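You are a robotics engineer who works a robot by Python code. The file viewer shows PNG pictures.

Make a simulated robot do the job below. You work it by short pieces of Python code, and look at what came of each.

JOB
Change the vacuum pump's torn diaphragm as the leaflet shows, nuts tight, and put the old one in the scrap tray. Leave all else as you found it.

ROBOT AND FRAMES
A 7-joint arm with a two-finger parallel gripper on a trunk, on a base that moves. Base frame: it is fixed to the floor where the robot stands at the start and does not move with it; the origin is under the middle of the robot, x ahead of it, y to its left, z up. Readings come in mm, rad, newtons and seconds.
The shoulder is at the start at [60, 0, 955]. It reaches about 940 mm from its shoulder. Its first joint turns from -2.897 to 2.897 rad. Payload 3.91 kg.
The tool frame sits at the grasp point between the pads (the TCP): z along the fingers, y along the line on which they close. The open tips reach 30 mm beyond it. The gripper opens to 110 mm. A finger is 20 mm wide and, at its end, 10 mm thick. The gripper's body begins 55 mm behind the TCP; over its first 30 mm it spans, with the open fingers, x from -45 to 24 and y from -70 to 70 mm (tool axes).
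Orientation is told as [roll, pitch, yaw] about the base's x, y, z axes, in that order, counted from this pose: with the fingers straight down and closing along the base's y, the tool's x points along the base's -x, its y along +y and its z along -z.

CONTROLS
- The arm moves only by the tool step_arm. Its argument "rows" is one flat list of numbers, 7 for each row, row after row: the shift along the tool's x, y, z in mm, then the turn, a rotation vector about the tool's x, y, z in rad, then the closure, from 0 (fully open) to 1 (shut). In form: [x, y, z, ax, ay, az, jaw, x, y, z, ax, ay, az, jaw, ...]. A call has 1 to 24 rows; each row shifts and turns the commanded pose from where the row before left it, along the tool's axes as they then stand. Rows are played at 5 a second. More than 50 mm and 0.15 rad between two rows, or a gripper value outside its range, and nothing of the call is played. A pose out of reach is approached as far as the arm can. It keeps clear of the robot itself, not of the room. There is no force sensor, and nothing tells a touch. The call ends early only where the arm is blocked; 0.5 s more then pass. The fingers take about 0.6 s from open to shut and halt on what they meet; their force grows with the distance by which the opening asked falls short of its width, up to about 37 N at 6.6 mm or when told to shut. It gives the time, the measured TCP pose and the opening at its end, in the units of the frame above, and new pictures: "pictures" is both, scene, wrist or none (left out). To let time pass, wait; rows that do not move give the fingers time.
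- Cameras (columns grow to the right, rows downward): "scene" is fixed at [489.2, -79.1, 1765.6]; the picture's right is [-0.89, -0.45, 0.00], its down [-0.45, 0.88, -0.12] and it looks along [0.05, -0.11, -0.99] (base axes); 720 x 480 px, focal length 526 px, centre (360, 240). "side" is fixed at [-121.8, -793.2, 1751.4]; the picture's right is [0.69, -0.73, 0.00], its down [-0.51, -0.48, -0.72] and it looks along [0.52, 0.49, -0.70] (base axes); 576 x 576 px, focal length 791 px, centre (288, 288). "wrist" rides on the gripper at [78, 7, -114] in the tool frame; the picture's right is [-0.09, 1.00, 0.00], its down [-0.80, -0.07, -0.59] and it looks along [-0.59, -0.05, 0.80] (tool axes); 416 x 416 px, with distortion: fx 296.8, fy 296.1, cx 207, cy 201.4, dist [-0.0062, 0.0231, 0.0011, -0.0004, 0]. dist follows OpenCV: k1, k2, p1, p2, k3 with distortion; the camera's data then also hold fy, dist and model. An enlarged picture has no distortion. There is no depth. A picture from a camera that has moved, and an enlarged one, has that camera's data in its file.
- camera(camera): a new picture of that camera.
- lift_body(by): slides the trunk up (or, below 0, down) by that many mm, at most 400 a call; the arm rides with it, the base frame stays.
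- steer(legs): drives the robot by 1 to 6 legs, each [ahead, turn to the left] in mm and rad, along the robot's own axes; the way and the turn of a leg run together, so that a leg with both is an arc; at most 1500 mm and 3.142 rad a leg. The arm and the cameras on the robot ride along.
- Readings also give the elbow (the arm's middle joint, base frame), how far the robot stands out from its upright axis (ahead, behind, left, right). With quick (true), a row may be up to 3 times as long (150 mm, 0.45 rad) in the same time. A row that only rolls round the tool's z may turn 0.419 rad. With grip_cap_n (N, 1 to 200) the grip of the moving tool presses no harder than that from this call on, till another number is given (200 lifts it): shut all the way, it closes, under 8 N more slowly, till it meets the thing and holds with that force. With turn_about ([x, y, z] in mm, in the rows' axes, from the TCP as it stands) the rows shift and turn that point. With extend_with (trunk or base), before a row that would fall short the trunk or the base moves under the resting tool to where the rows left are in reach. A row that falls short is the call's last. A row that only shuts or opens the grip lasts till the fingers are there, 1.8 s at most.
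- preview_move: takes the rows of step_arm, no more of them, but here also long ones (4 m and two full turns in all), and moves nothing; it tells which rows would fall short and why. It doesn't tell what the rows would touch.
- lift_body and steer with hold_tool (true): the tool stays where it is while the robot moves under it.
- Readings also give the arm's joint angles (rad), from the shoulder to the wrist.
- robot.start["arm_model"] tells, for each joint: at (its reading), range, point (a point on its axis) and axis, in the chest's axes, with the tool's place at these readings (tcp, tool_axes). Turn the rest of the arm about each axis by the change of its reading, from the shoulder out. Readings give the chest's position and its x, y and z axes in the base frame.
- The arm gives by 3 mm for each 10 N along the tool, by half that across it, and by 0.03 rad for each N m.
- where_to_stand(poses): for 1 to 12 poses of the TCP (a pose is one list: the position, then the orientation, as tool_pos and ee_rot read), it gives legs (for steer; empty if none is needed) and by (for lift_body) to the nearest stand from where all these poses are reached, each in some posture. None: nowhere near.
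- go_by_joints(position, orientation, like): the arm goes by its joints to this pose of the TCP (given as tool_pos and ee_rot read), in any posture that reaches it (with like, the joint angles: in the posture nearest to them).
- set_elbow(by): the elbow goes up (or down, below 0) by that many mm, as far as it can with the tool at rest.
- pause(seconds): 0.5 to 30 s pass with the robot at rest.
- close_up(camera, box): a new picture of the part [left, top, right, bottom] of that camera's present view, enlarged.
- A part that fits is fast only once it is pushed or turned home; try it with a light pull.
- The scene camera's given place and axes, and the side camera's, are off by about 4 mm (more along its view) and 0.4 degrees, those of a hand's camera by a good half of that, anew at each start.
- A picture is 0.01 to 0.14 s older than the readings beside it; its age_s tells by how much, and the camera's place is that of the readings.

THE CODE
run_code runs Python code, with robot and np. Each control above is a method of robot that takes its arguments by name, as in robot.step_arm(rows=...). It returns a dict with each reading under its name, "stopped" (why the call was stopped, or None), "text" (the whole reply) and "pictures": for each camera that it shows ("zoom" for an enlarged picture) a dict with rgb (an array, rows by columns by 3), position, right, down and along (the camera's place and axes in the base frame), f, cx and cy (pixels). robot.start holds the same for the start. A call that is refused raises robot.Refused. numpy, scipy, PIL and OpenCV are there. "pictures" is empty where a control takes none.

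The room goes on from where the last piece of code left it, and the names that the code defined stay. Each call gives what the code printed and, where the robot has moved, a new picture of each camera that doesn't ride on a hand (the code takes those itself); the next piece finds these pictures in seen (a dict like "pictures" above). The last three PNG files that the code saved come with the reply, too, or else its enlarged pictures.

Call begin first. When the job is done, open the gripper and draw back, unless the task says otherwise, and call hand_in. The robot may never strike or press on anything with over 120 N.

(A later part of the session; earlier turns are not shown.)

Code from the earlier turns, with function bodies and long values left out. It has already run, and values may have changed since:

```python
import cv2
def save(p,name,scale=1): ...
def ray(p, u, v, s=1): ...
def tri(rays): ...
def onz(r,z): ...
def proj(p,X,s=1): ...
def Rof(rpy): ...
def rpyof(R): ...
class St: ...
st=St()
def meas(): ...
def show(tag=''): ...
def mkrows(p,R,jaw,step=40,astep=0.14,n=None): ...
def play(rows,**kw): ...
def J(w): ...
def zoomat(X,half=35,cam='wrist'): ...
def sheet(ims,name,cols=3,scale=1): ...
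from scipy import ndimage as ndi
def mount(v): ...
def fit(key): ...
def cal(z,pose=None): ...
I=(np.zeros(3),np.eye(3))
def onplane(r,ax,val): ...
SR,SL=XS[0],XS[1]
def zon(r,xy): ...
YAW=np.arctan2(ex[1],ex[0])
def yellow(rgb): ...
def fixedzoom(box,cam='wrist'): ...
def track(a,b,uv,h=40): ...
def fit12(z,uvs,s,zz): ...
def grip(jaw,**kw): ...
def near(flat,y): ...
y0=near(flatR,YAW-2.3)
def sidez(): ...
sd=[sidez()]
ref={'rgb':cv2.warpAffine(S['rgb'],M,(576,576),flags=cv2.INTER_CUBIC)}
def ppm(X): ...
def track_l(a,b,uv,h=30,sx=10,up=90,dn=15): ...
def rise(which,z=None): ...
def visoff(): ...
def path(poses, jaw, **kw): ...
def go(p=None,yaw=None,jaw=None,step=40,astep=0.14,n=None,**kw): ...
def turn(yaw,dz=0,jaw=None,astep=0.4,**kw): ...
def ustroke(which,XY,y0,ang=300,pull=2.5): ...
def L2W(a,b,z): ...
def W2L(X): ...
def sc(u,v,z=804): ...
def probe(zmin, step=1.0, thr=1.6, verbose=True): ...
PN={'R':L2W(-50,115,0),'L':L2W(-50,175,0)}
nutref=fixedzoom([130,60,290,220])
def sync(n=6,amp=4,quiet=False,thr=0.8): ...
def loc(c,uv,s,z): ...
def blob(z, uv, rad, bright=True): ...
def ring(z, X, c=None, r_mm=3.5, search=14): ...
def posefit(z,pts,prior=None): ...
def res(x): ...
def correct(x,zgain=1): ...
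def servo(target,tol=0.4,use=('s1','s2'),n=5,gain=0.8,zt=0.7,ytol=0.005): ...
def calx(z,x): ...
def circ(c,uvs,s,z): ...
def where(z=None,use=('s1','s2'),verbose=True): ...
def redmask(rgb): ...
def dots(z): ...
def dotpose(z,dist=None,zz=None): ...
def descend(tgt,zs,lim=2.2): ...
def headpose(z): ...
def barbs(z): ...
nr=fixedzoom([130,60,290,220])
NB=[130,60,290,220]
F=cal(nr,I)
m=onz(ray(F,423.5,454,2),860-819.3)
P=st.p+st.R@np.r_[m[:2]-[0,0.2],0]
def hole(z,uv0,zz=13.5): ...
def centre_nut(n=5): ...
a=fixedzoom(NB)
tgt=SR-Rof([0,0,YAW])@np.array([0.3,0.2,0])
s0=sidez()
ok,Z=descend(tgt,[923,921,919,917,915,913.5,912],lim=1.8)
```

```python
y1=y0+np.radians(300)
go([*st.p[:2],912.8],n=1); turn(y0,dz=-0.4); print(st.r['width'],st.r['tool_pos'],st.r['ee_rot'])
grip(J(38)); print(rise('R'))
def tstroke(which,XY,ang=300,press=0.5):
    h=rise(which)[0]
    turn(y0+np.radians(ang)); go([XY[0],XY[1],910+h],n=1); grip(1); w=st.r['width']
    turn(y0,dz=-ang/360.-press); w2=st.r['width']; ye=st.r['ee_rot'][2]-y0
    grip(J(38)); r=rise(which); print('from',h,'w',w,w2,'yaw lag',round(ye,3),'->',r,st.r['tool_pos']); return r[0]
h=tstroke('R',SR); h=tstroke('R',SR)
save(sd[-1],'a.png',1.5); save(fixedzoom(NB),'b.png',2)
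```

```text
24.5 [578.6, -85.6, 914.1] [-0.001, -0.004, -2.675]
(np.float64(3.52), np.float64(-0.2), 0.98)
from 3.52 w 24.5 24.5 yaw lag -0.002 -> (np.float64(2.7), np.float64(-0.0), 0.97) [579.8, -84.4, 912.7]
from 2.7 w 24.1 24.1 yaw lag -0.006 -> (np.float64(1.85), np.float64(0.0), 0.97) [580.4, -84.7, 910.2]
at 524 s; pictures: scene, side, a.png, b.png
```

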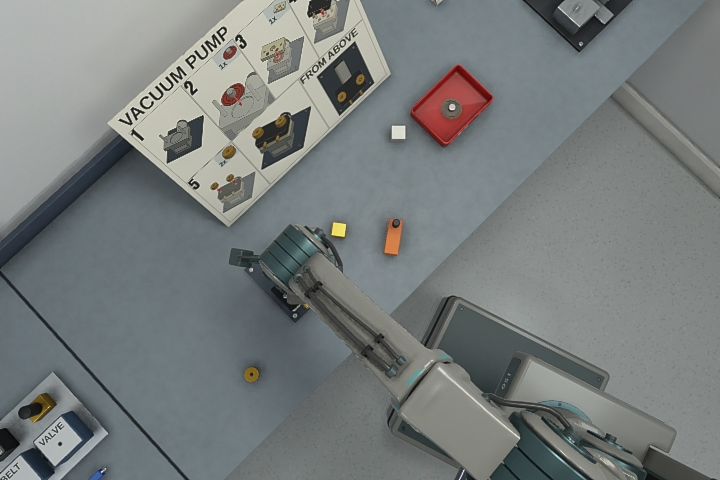

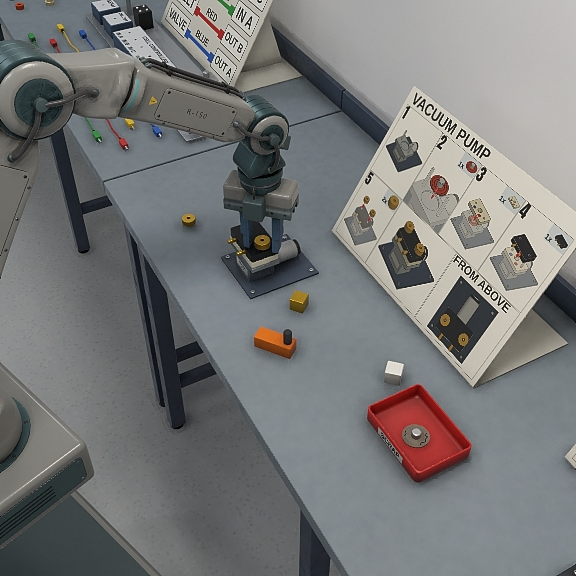

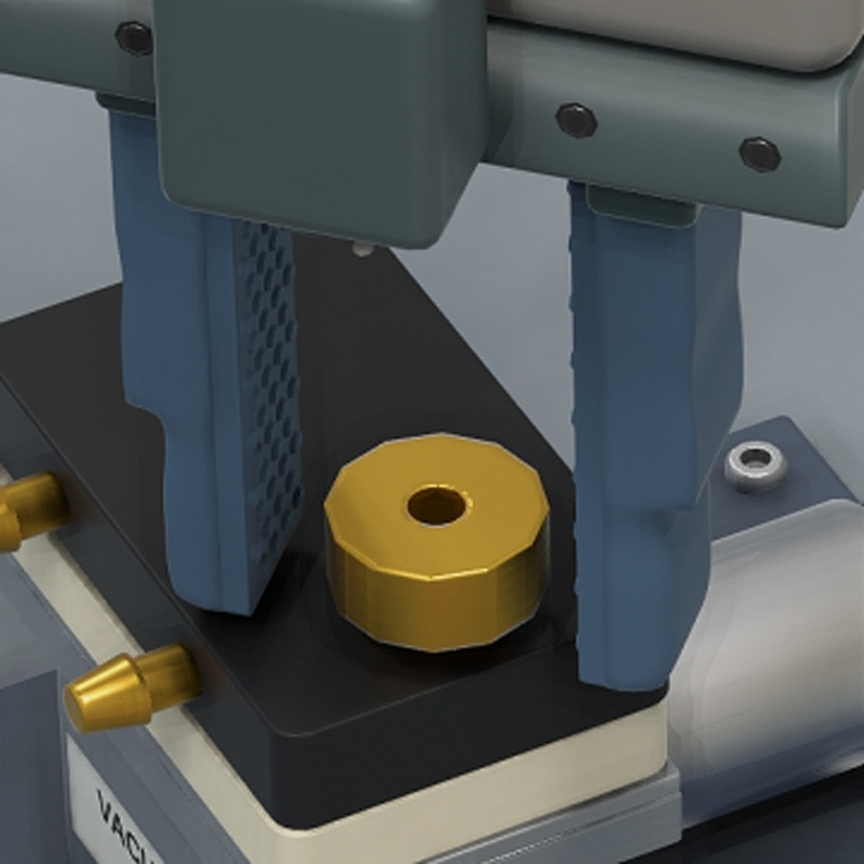

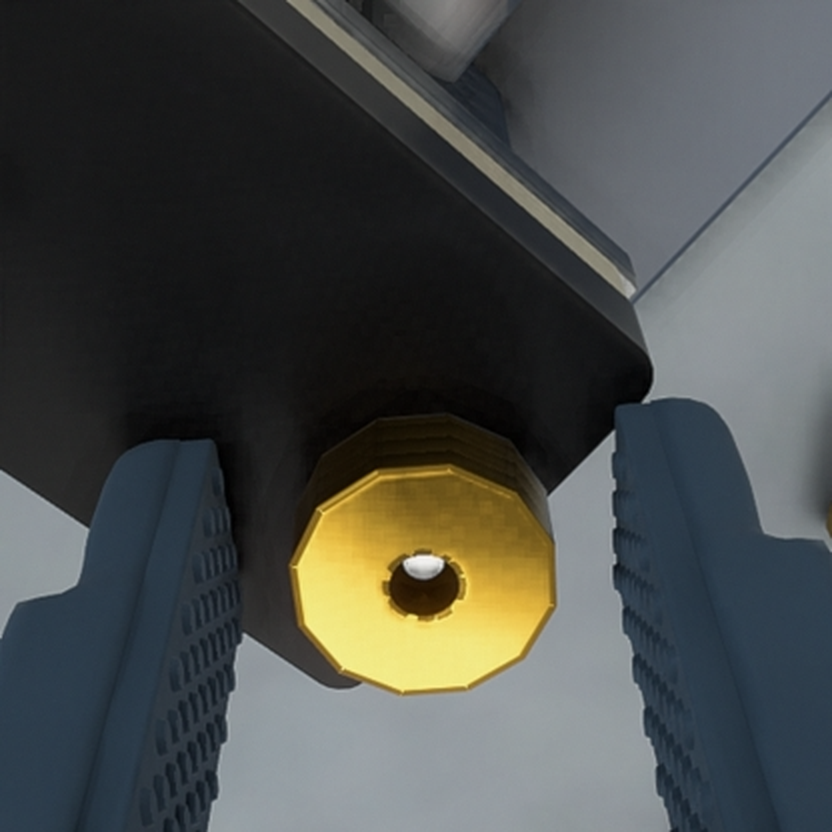

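```python
h=tstroke('R',SR,press=0.2)
go([SR[0],SR[1],950],step=15); turn(YAW); grip(J(40)); go([*PN['L'][:2],950]); go([*PN['L'][:2],860]); nl=fixedzoom(NB)
p,m,s_=hole(nl,(211,224),40.7); print(p,m,s_); save(nl,'a.png',2); show()
```

```text
from 1.85 w 24.3 24.3 yaw lag 0.0 -> (np.float64(1.02), np.float64(0.1), 0.98) [581.0, -86.1, 912.4]
[214.25 210.5 ] [ 2.42  1.34 40.7 ] 19.65531349182129
 t 545.6 pos [598.  125.2 858.6] rot [-0.005, 0.001, -0.326] w 40.3 cmd [597.2  127.29 860.01] q [-0.06  0.63  0.24  1.59 -0.18  0.94  0.69] stop None
at 546 s; pictures: scene, side, a.png
```

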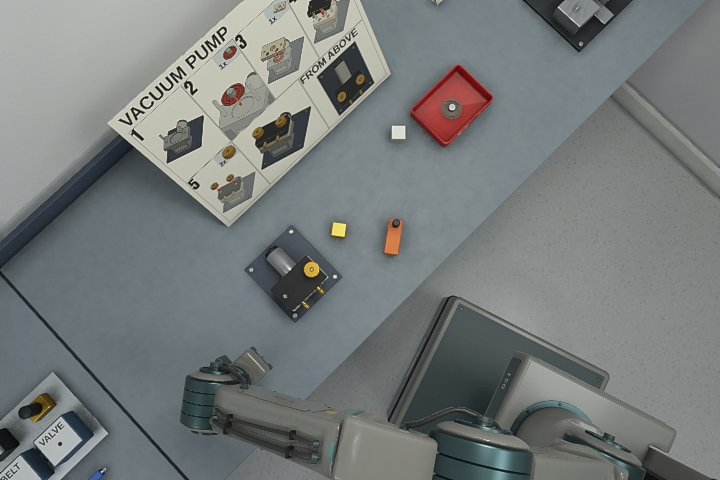

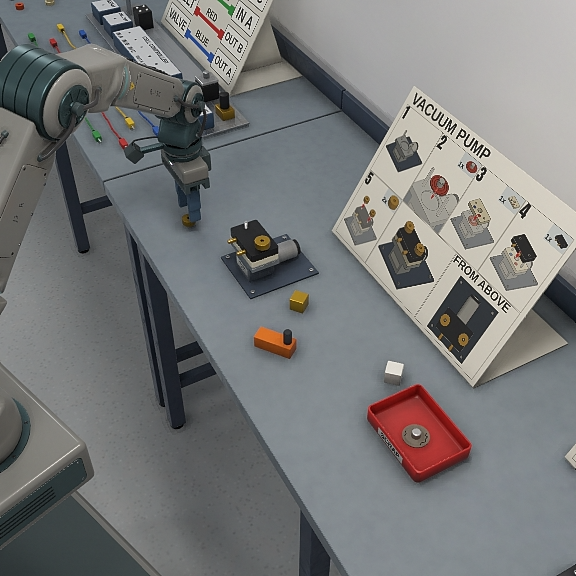

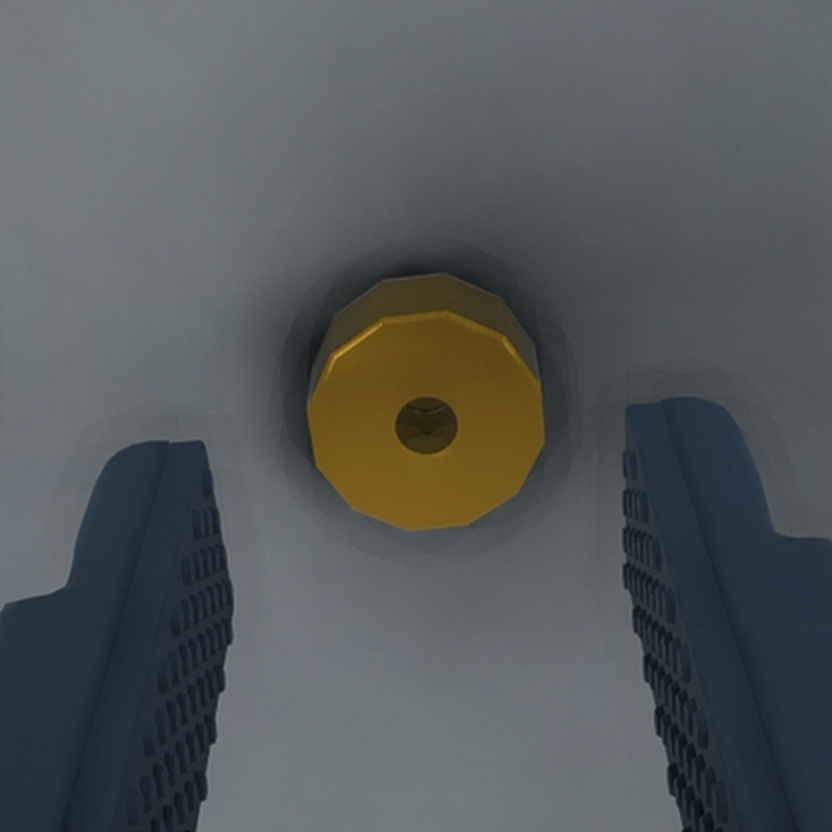

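```python
m=onz(ray(cal(nl,I),426.5,425,2),40.0); print(m)
P=st.p+st.R@np.r_[m[:2]-[0,0.2],0]
go([*P[:2],842],step=8); go([*P[:2],833.3],step=3); centre_nut(); grip(1); show(); go(st.p+[0,0,10],step=4); a=fixedzoom(NB); p,m,s_=hole(a,(211,283)); print(p,m,s_)
BOX=[60,20,300,260]
tgt=SL-Rof([0,0,YAW])@np.array([m[0],m[1],0])
go([*st.p[:2],950],step=30); go([*tgt[:2],950],step=30); go([*tgt[:2],932],step=8); where(); go([*tgt[:2],927],step=3)
x,z=servo([*tgt[:2],927],tol=0.4,gain=0.5,n=7,ytol=0.03,zt=1.2)
sheet([a,z],'a.png',2,1.6); save(sidez(),'b.png',1.5)
```

```text
[ 2.36  1.06 40.  ]
[208.25 287.75] [-0.78 -0.32 13.5 ] 59 832.8
[207.5  287.75] [-0.77 -0.46 13.5 ] 61 833.0
[207.5  287.75] [-0.77 -0.46 13.5 ] 61 833.0
[210.25 281.75] [ 0.51  0.17 13.5 ] 60 833.7
[210.25 281.75] [ 0.51  0.17 13.5 ] 58 833.6
 t 552.8 pos [596.7 127.7 833.4] rot [-0.005, -0.001, -0.326] w 24.2 cmd [595.9  127.51 833.31] q [-0.06  0.66  0.25  1.62 -0.2   0.89  0.71] stop None
[210.5  282.75] [ 0.29  0.2  13.5 ] 50.10955810546875
  off(a,b,z) [ 0.02 -0.91 -0.85] yaw mrad -5.7 err 0.04 2
  off(a,b,z) [ 0.47 -0.71 -0.02] yaw mrad -6.4 err 0.0 2
  off(a,b,z) [-0.51  0.28 -0.68] yaw mrad -3.6 err 0.03 2
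  off(a,b,z) [-0.51  0.27 -0.71] yaw mrad -4.0 err 0.04 2
  off(a,b,z) [-0.36  0.29  0.08] yaw mrad 5.3 err 0.0 2
  off(a,b,z) [-0.27  0.16  0.05] yaw mrad 3.8 err 0.0 2
at 562 s; pictures: scene, side, a.png, b.png
```

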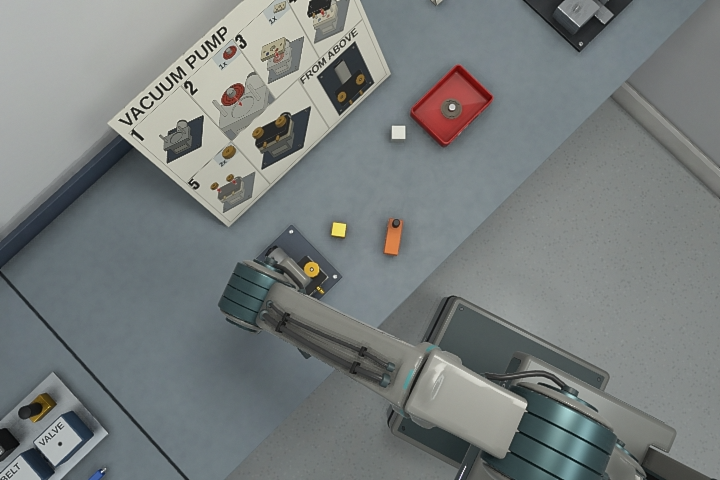

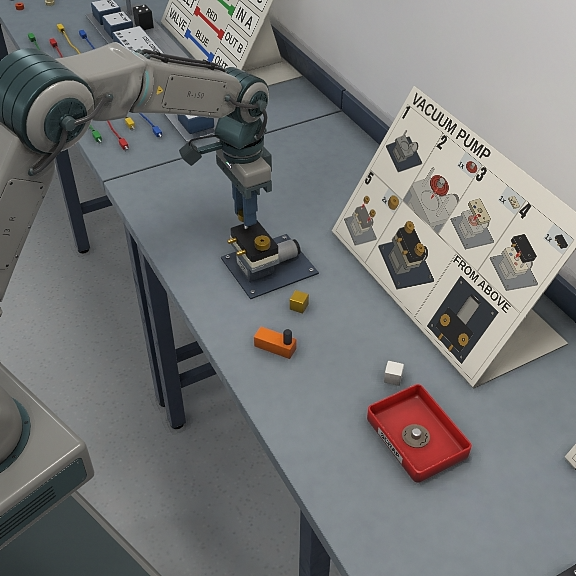

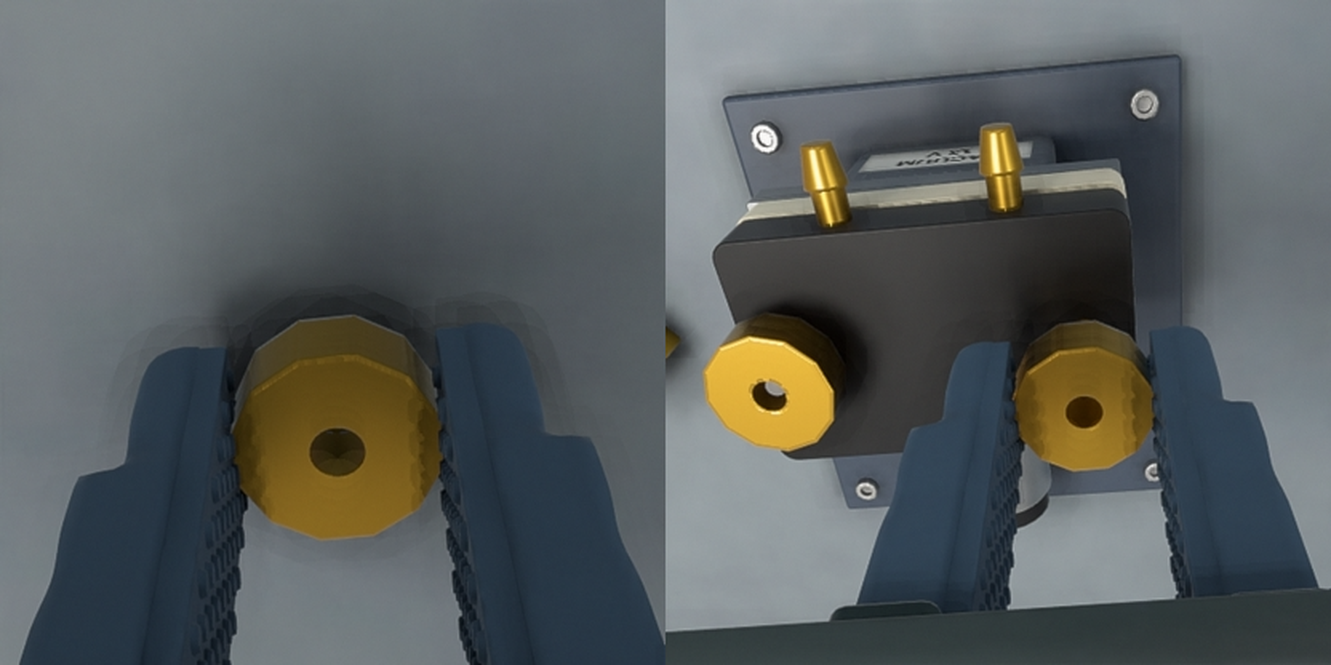

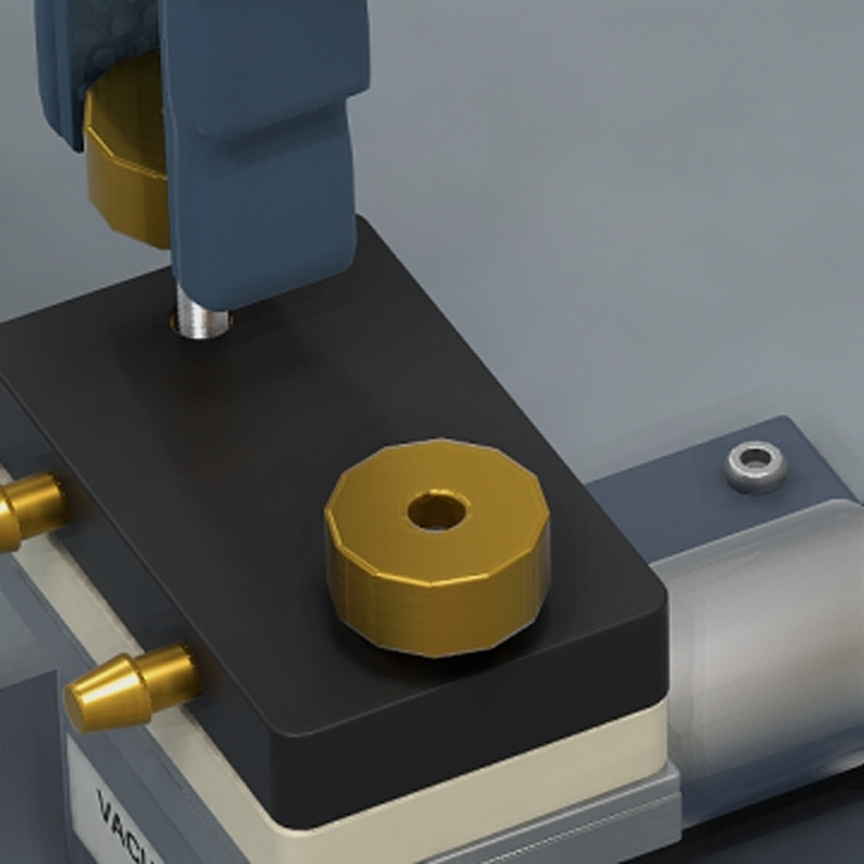

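```python
ok,Z=descend(tgt,[923,921,919,917,915,913.5,912],lim=1.6)
assert st.p[2]<914
go([*st.p[:2],912.8],n=1); turn(y0,dz=-0.4); print(st.r['width'],st.r['tool_pos'],st.r['ee_rot'])
grip(J(38)); h=rise('L'); print(h)
for i in range(3):
    h0=rise('L')[0]; h=tstroke('L',SL,press=0.3)
    if h0-h<0.6: break
save(sd[-1],'a.png',1.5); save(fixedzoom(NB),'b.png',2)
```

```text
923  off(a,b,z) [ 0.73 -0.35  0.28] yaw mrad 1.9 err 0.01 2
921  off(a,b,z) [ 0.3  -0.35  0.49] yaw mrad 3.1 err 0.02 2
919  off(a,b,z) [-0.02 -0.4   0.65] yaw mrad 4.0 err 0.03 2
917  off(a,b,z) [ 0.33 -0.62  0.55] yaw mrad 3.1 err 0.03 2
915  off(a,b,z) [-0.19 -0.96  0.89] yaw mrad 2.3 err 0.04 2
913.5  off(a,b,z) [-0.12 -0.48  1.77] yaw mrad 3.6 err 0.09 2
caught
24.2 [600.2, -26.6, 914.8] [-0.001, -0.004, -2.676]
(np.float64(3.5), np.float64(-0.5), 0.98)
from 3.5 w 24.3 24.3 yaw lag -0.004 -> (np.float64(2.65), np.float64(-0.3), 0.98) [600.0, -25.4, 912.6]
from 2.65 w 24.2 24.2 yaw lag -0.005 -> (np.float64(1.83), np.float64(-0.2), 0.97) [601.3, -25.4, 912.2]
from 1.83 w 23.9 23.9 yaw lag -0.001 -> (np.float64(1.0), np.float64(-0.0), 0.98) [600.5, -26.8, 912.0]
at 616 s; pictures: scene, side, a.png, b.png
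```

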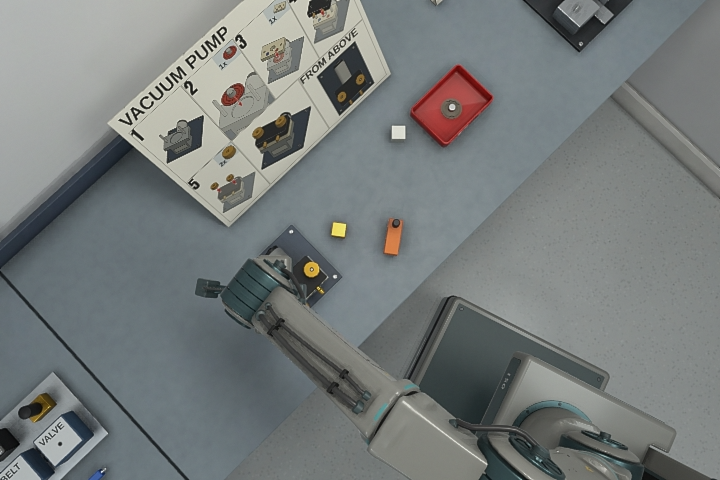

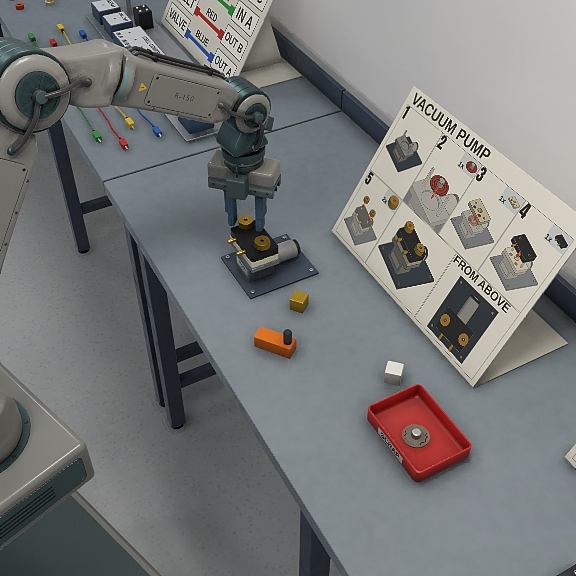

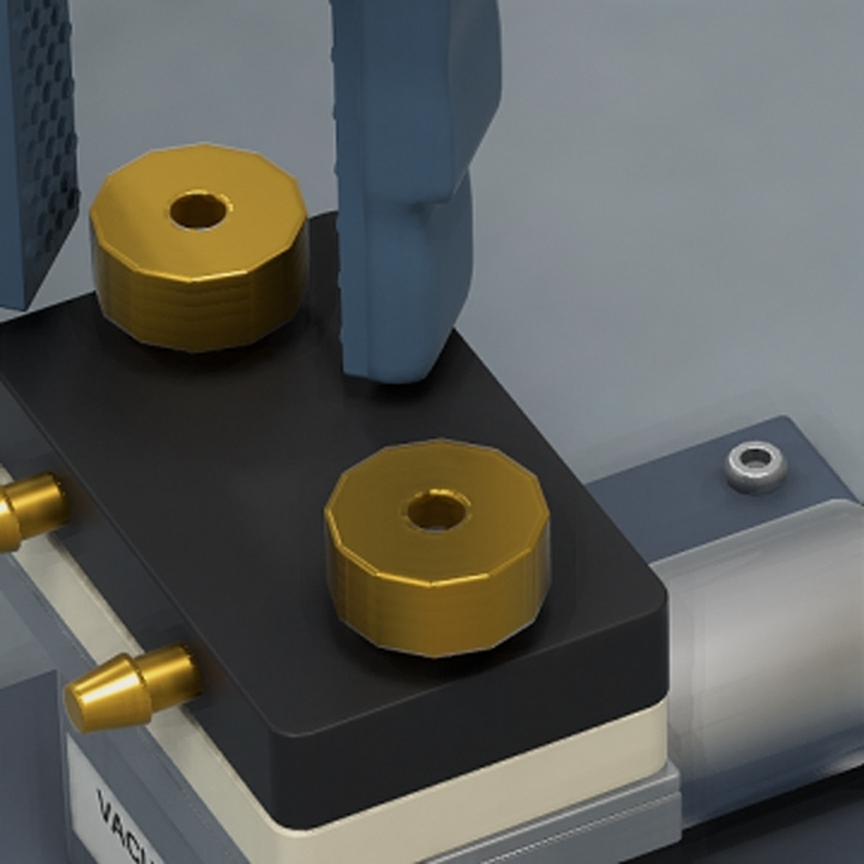

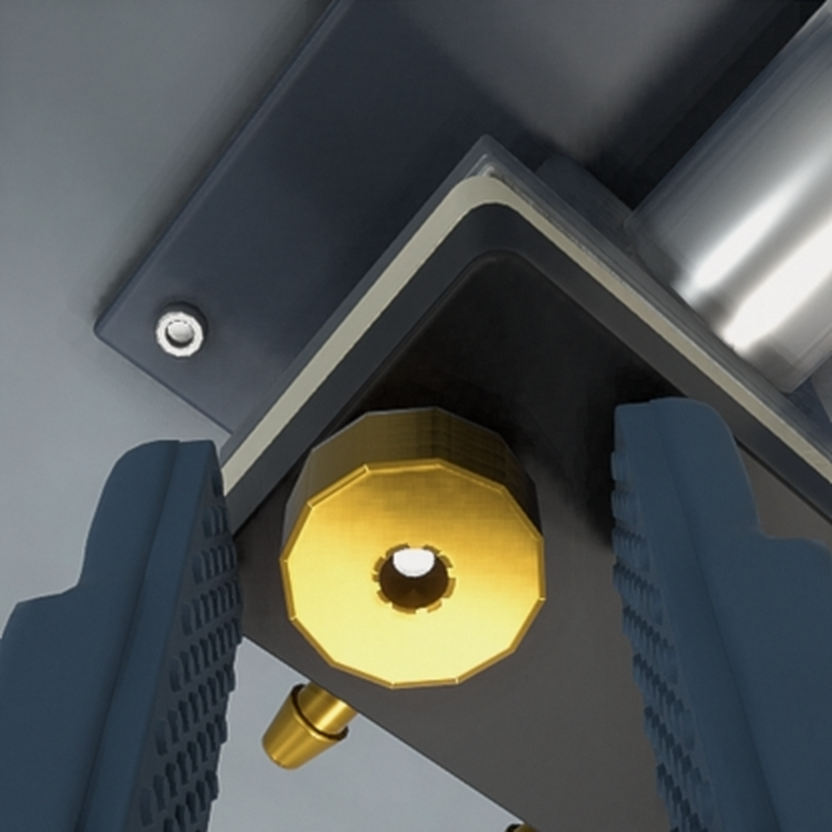

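```python
st.p=st.p+[0.8,-0.3,0.3]
h=tstroke('L',SL,press=0)
go([SL[0],SL[1],935],step=12); go([SR[0],SR[1],935]); go([SR[0],SR[1],911],step=8); a=fixedzoom(NB)
h=tstroke('R',SR,press=0)
b=fixedzoom(NB); sheet([a,b],'a.png',2,1.6); save(sd[-1],'b.png',1.5); show()
```

```text
from 1.0 w 24.4 24.4 yaw lag -0.007 -> (np.float64(0.16), np.float64(0.1), 0.98) [599.4, -25.0, 910.3]
from 1.03 w 24.3 24.3 yaw lag -0.006 -> (np.float64(0.22), np.float64(0.2), 0.98) [579.1, -84.5, 910.6]
 t 646.0 pos [579.1 -84.5 910.6] rot [0.002, -0.001, -2.682] w 38.4 cmd [579.78 -83.98 910.19] q [-0.06  0.5  -0.3   1.66  0.17  1.01  2.38] stop None
at 646 s; pictures: scene, side, a.png, b.png
```

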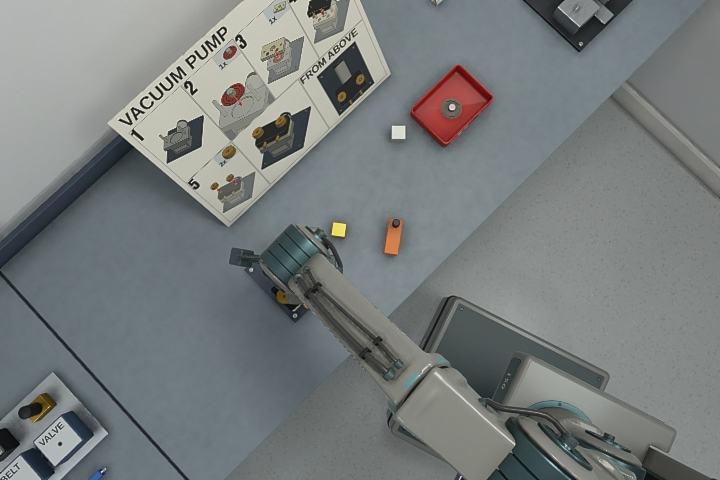

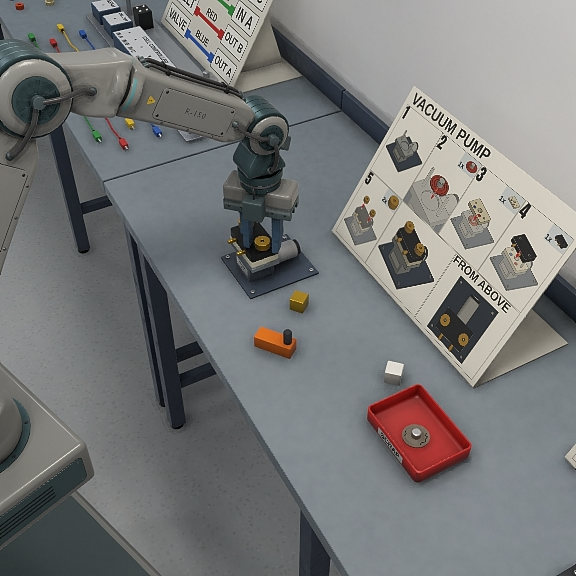

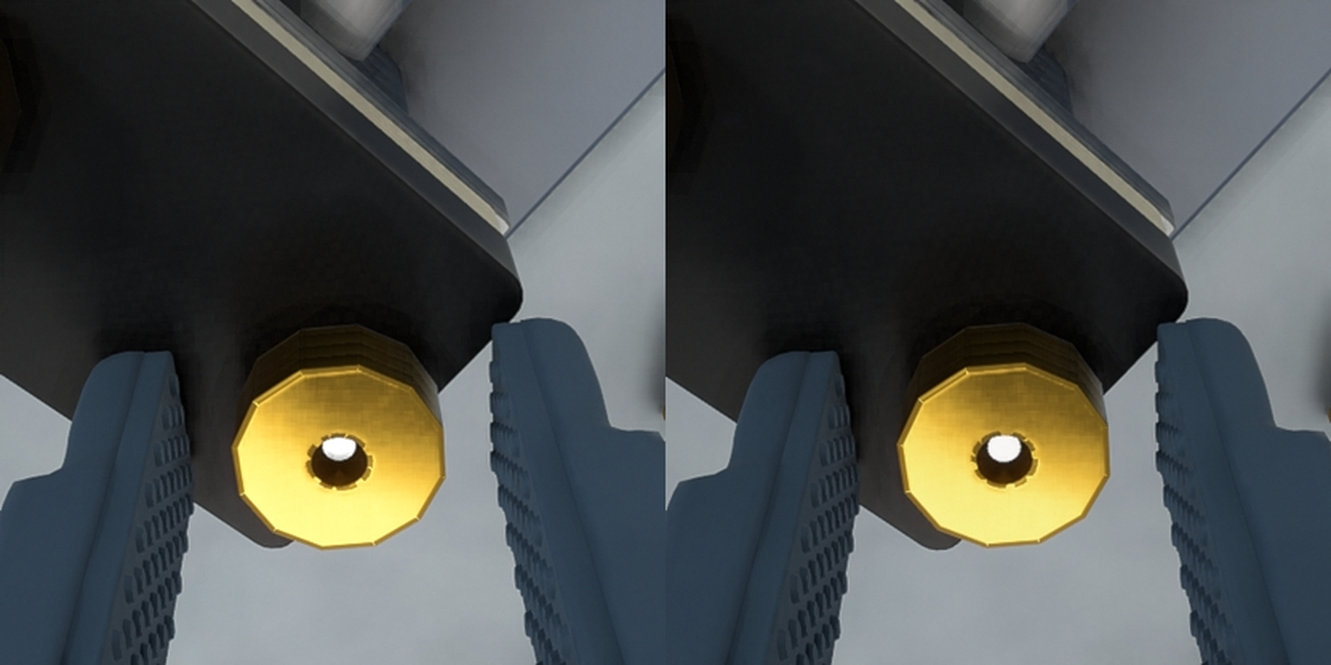

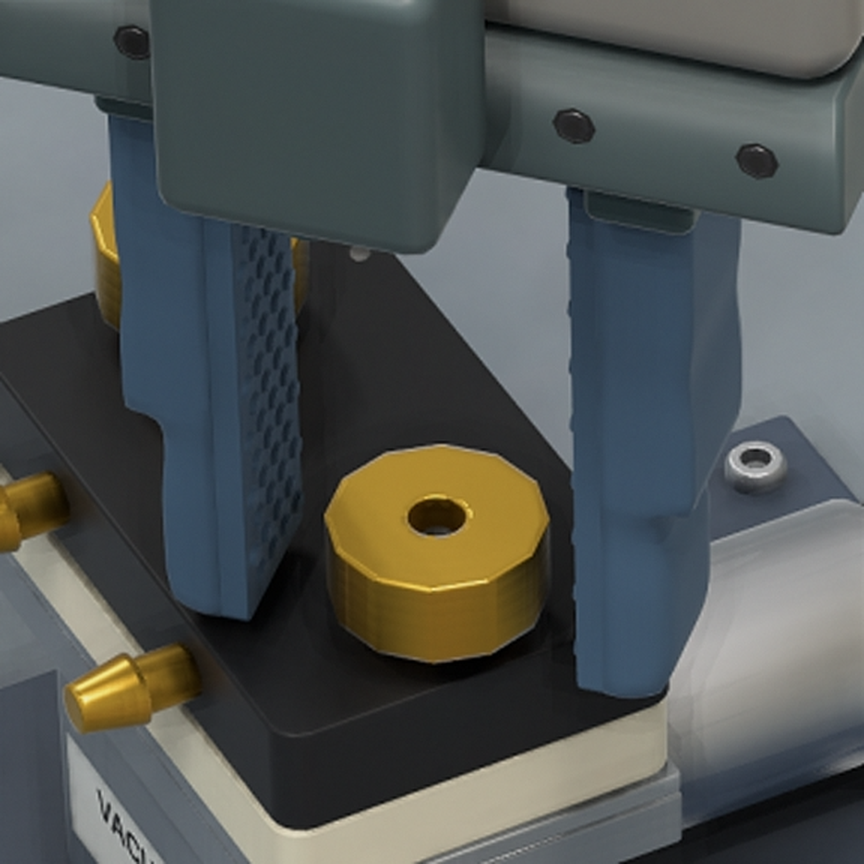

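```python
def nutphase(z):
    p,m,_=hole(z,(211,283)); F=cal(z,I)
    g=cv2.GaussianBlur(z['rgb'].astype(np.float32),(0,0),0.8); G=np.sqrt((cv2.Sobel(g,cv2.CV_32F,1,0)**2+cv2.Sobel(g,cv2.CV_32F,0,1)**2).sum(2)); G=np.sqrt(G)
    best=[]
    M=np.array([F['right'],F['down'],F['along']])
    for r in (12.7,12.85,13.0,13.15):
      for dx in (-0.3,-0.15,0,0.15,0.3):
        for ph in np.arange(-15,15,0.5):
            a=np.radians(ph+15+30*np.arange(13)); V=np.c_[np.cos(a),np.sin(a)]*r
            t=np.linspace(0,1,10,endpoint=False)[:,None,None]; Q=(V[:-1]*(1-t)+V[1:]*t).reshape(-1,2); Q=Q[np.abs(Q[:,1])<10.5]
            q=(np.c_[Q+m[:2]+[dx,0],np.full(len(Q),13.5)]-F['position'])@M.T; u=F['cx']+F['f']*q[:,0]/q[:,2]; v=F['cy']+F['f']*q[:,1]/q[:,2]
            best.append((ndi.map_coordinates(G,[v,u],order=1).mean(),ph))
    return max(best)[1]
def tighten(steps,tot=0,stop_lag=0.03,stop_ph=4):
    ims=[]; 
    for d in steps:
        turn(st.yaw-np.radians(d),astep=0.06); st.r=robot.pause(seconds=0.5); tot+=d
        z=fixedzoom(NB); ims.append(z); ph=nutphase(z); lag=(st.r['ee_rot'][2]-st.yaw+np.pi)%(2*np.pi)-np.pi
        print(tot,'lag',round(lag,3),'w',st.r['width'],'phase',ph,st.r['tool_pos'])
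        if lag>stop_lag or abs(ph-ph0)>stop_ph: break
    return ims,tot
turn(y0+np.radians(210)); go([SR[0],SR[1],910.3],n=1); grip(1); z=fixedzoom(NB); ph0=nutphase(z); print(ph0,st.r['width'],st.r['ee_rot'][2]-st.yaw)
ims,tR=tighten([30,20,10,10,10,10,5,5,5,5,5,5,5,5,5,5,5,5])
sheet([z]+ims[-2:],'a.png',3,1.1)
```

```text
0.0 24.6 -0.002706138846353623
30 lag -0.008 w 24.6 phase 0.0 [579.7, -85.0, 910.3]
50 lag -0.001 w 24.6 phase 0.0 [579.7, -84.9, 910.2]
60 lag 0.001 w 24.6 phase 0.0 [579.7, -84.9, 910.2]
70 lag -0.004 w 24.6 phase -0.5 [579.7, -84.8, 910.2]
80 lag -0.0 w 24.6 phase 0.0 [579.8, -84.8, 910.2]
90 lag -0.001 w 24.6 phase 0.0 [579.8, -84.8, 910.2]
95 lag -0.003 w 24.6 phase 0.0 [579.8, -84.7, 910.2]
100 lag -0.0 w 24.6 phase 0.0 [579.8, -84.7, 910.2]
105 lag -0.001 w 24.6 phase 0.0 [580.0, -83.1, 911.1]
110 lag 0.001 w 24.6 phase 0.0 [580.0, -83.1, 911.0]
115 lag 0.001 w 24.6 phase 0.0 [580.0, -83.1, 911.0]
120 lag -0.001 w 24.6 phase 0.0 [580.0, -83.1, 911.0]
125 lag -0.002 w 24.6 phase -1.0 [580.0, -83.1, 911.0]
130 lag 0.003 w 24.6 phase -1.0 [580.1, -83.1, 911.0]
135 lag 0.002 w 24.6 phase -0.5 [580.1, -83.1, 911.0]
140 lag -0.0 w 24.6 phase 0.0 [580.1, -83.1, 911.0]
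145 lag -0.002 w 24.6 phase -1.0 [580.1, -83.0, 911.0]
150 lag -0.003 w 24.6 phase 0.0 [580.1, -83.0, 911.0]
at 675 s; pictures: scene, side, a.png
```

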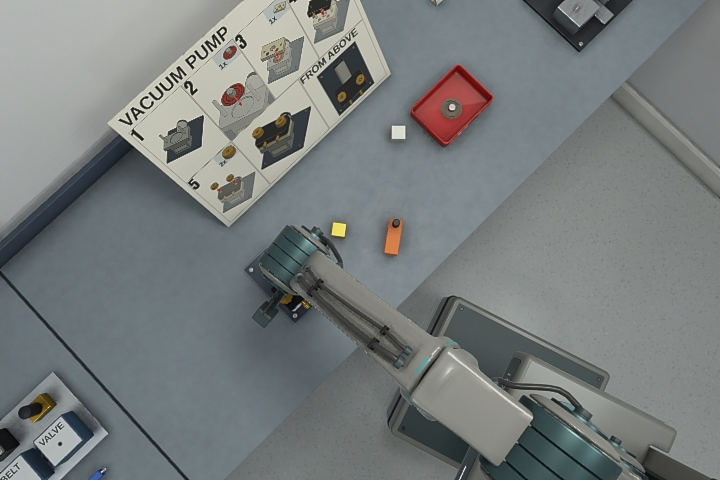

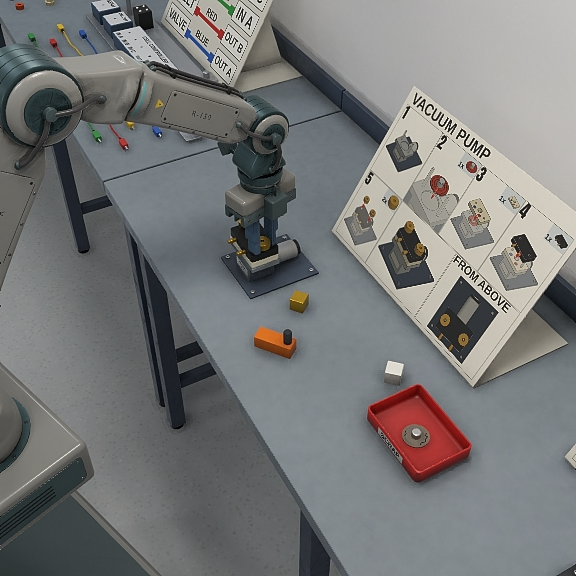

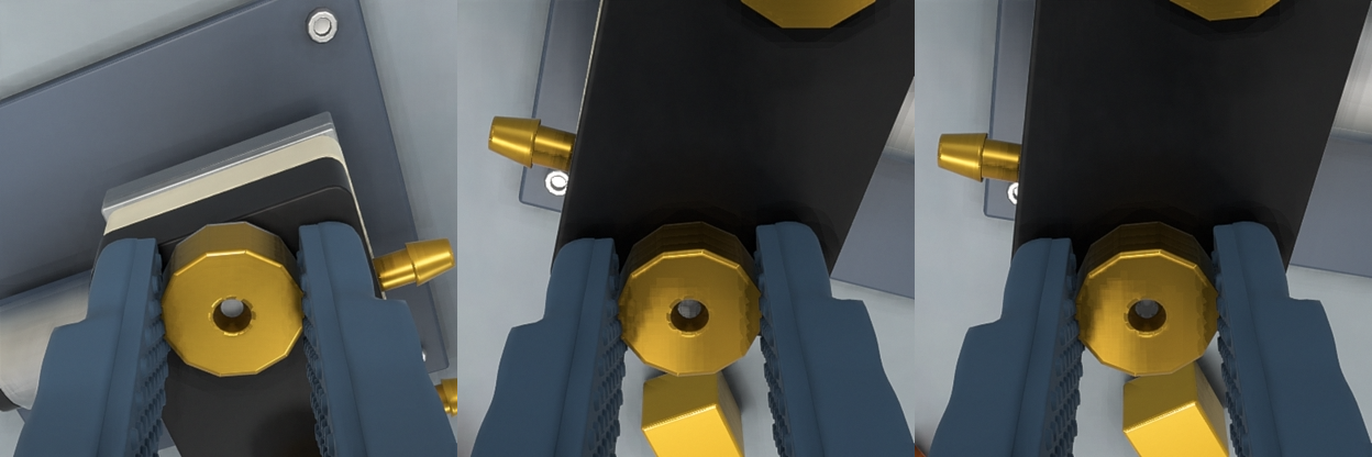

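```python
grip(J(38)); turn(y0); print([rise('R') for i in range(3)]); save(sd[-1],'a.png',1.5); z=fixedzoom(NB); print(nutphase(z))
print('head corner',track(ref,sd[-1],(195,520),40)-[195,520], 'screw',track(ref,sd[-1],(504,310),25)-[504,310])
sheet([ref['rgb'][260:576,120:480],sd[-1]['rgb'][260:576,120:480]],'b.png',2,1.9)
```

```text
[(np.float64(-0.07), np.float64(0.2), 0.98), (np.float64(-0.07), np.float64(0.2), 0.98), (np.float64(-0.07), np.float64(0.2), 0.98)]
0.5
head corner [-0.32 -2.72] screw [0.24 0.12]
at 677 s; pictures: scene, side, a.png, b.png
```

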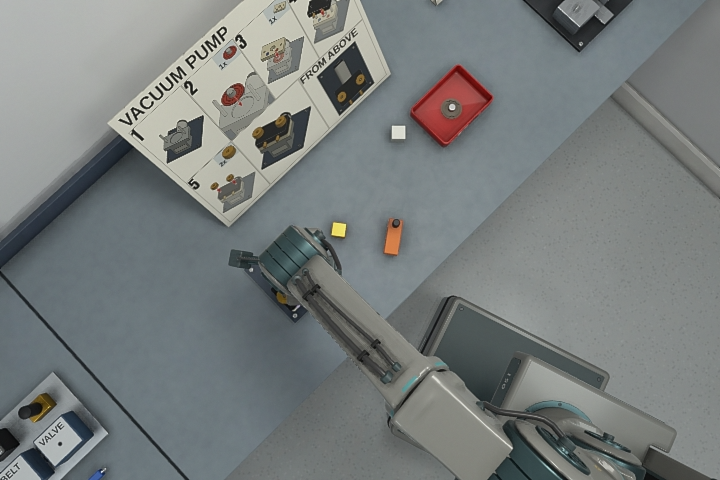

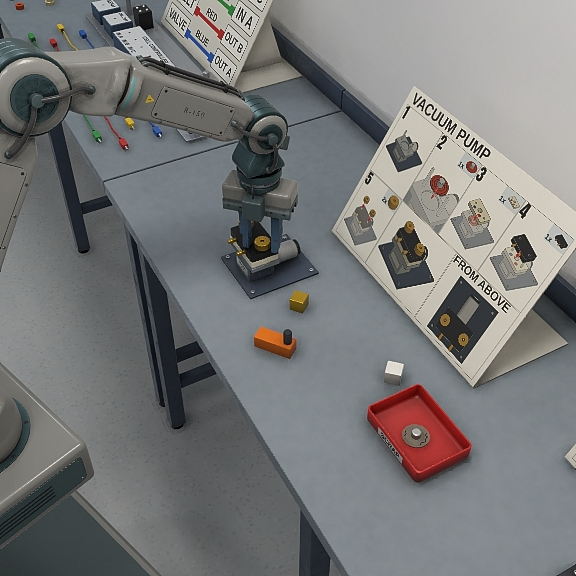

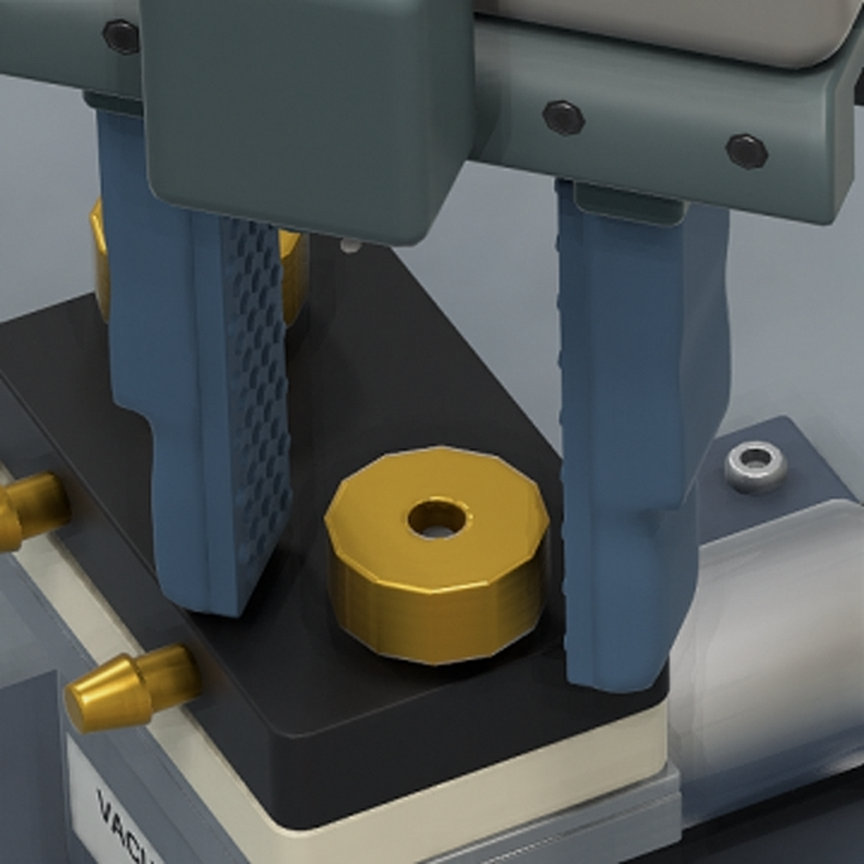

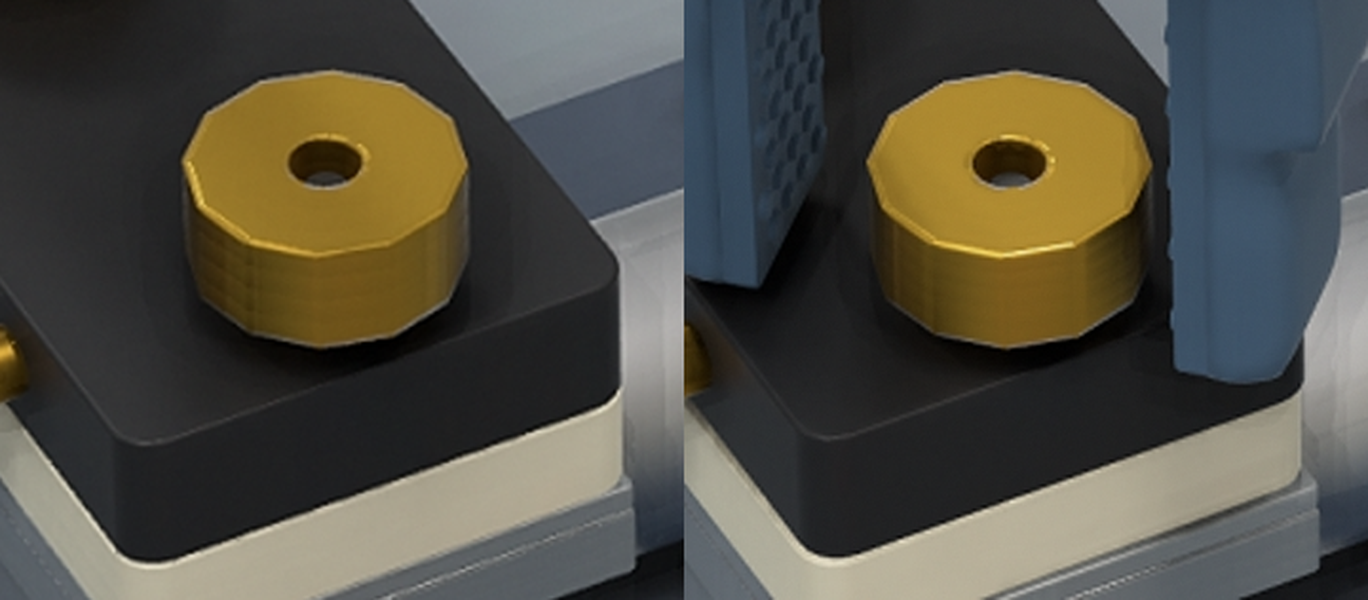

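```python
turn(y0+np.radians(150)); go([SR[0],SR[1],910.3],n=1); grip(1); z=fixedzoom(NB); ph0=nutphase(z); print(ph0,st.r['width'],st.r['ee_rot'][2]-st.yaw)
ims,tR=tighten([5]*12,tot=150,stop_lag=0.02,stop_ph=3)
sheet([z]+ims[-2:],'a.png',3,1.1)
```

```text
-0.5 24.4 -0.0025085876497557558
155 lag 0.002 w 24.4 phase -0.5 [580.9, -84.7, 910.1]
160 lag 0.0 w 24.4 phase -1.0 [580.9, -84.8, 910.1]
165 lag 0.0 w 24.4 phase -1.0 [580.9, -84.8, 910.1]
170 lag 0.003 w 24.4 phase -1.0 [580.9, -84.8, 910.0]
175 lag 0.005 w 24.4 phase -1.0 [580.9, -84.9, 910.0]
180 lag 0.001 w 24.4 phase -1.5 [580.9, -84.9, 910.0]
185 lag 0.003 w 24.4 phase -1.0 [580.8, -84.9, 910.0]
190 lag 0.005 w 24.4 phase -1.5 [580.8, -84.9, 910.0]
195 lag 0.005 w 24.4 phase -1.0 [580.8, -84.9, 910.0]
200 lag 0.005 w 24.4 phase -1.0 [580.8, -84.9, 910.0]
205 lag 0.003 w 24.4 phase -1.0 [580.8, -84.9, 910.0]
210 lag 0.006 w 24.4 phase -2.5 [580.7, -84.9, 910.0]
at 694 s; pictures: scene, side, a.png
```

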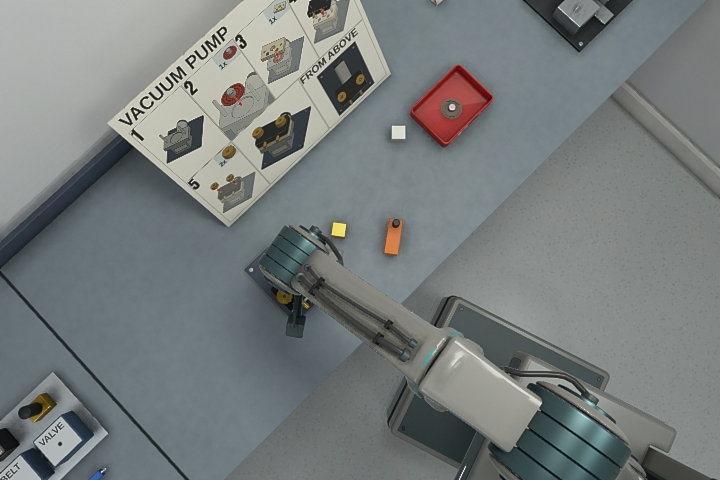

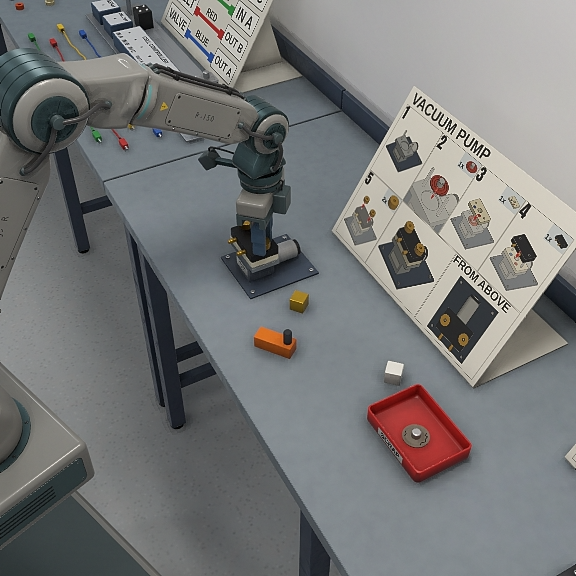

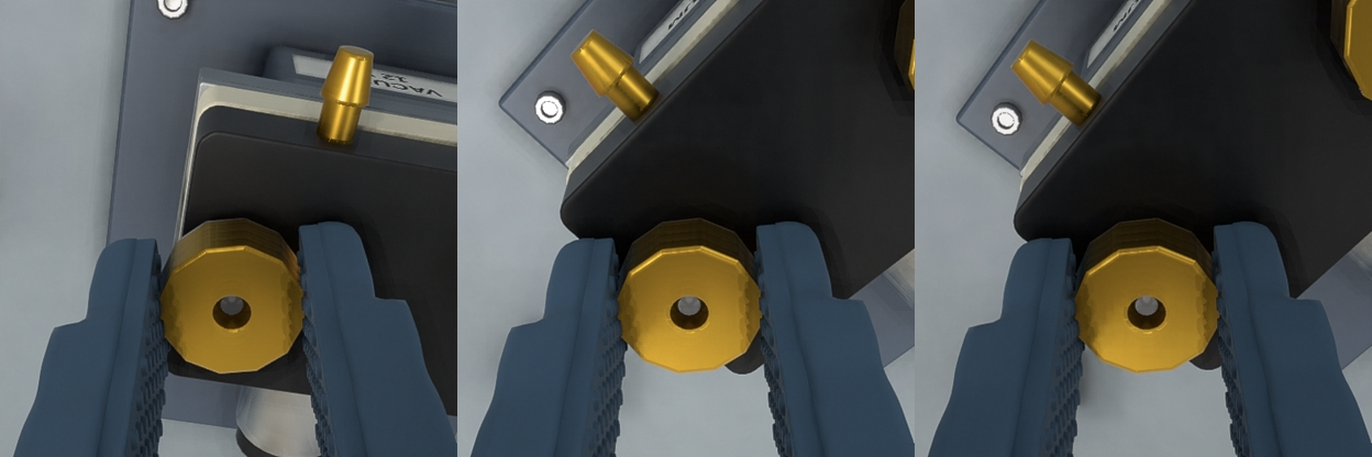

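```python
ims,tR=tighten([4]*10,tot=210,stop_lag=0.02,stop_ph=4)
sheet([z]+ims[-2:],'a.png',3,1.1)
```

```text
214 lag 0.006 w 24.4 phase -2.5 [580.7, -84.8, 910.0]
218 lag 0.003 w 24.4 phase -2.5 [580.6, -84.9, 910.0]
222 lag 0.006 w 24.4 phase -3.0 [580.7, -84.8, 910.0]
226 lag 0.005 w 24.5 phase -3.0 [580.6, -84.8, 909.9]
230 lag 0.003 w 24.5 phase -3.5 [580.6, -84.8, 909.9]
234 lag 0.004 w 24.5 phase -3.5 [580.6, -84.8, 909.9]
238 lag 0.002 w 24.5 phase -3.0 [580.6, -84.8, 909.9]
242 lag 0.0 w 24.5 phase -4.0 [580.6, -84.8, 909.9]
246 lag 0.001 w 24.5 phase -4.0 [580.6, -84.8, 909.9]
250 lag -0.001 w 24.5 phase -4.0 [580.6, -84.8, 909.9]
at 705 s; pictures: scene, side, a.png
```

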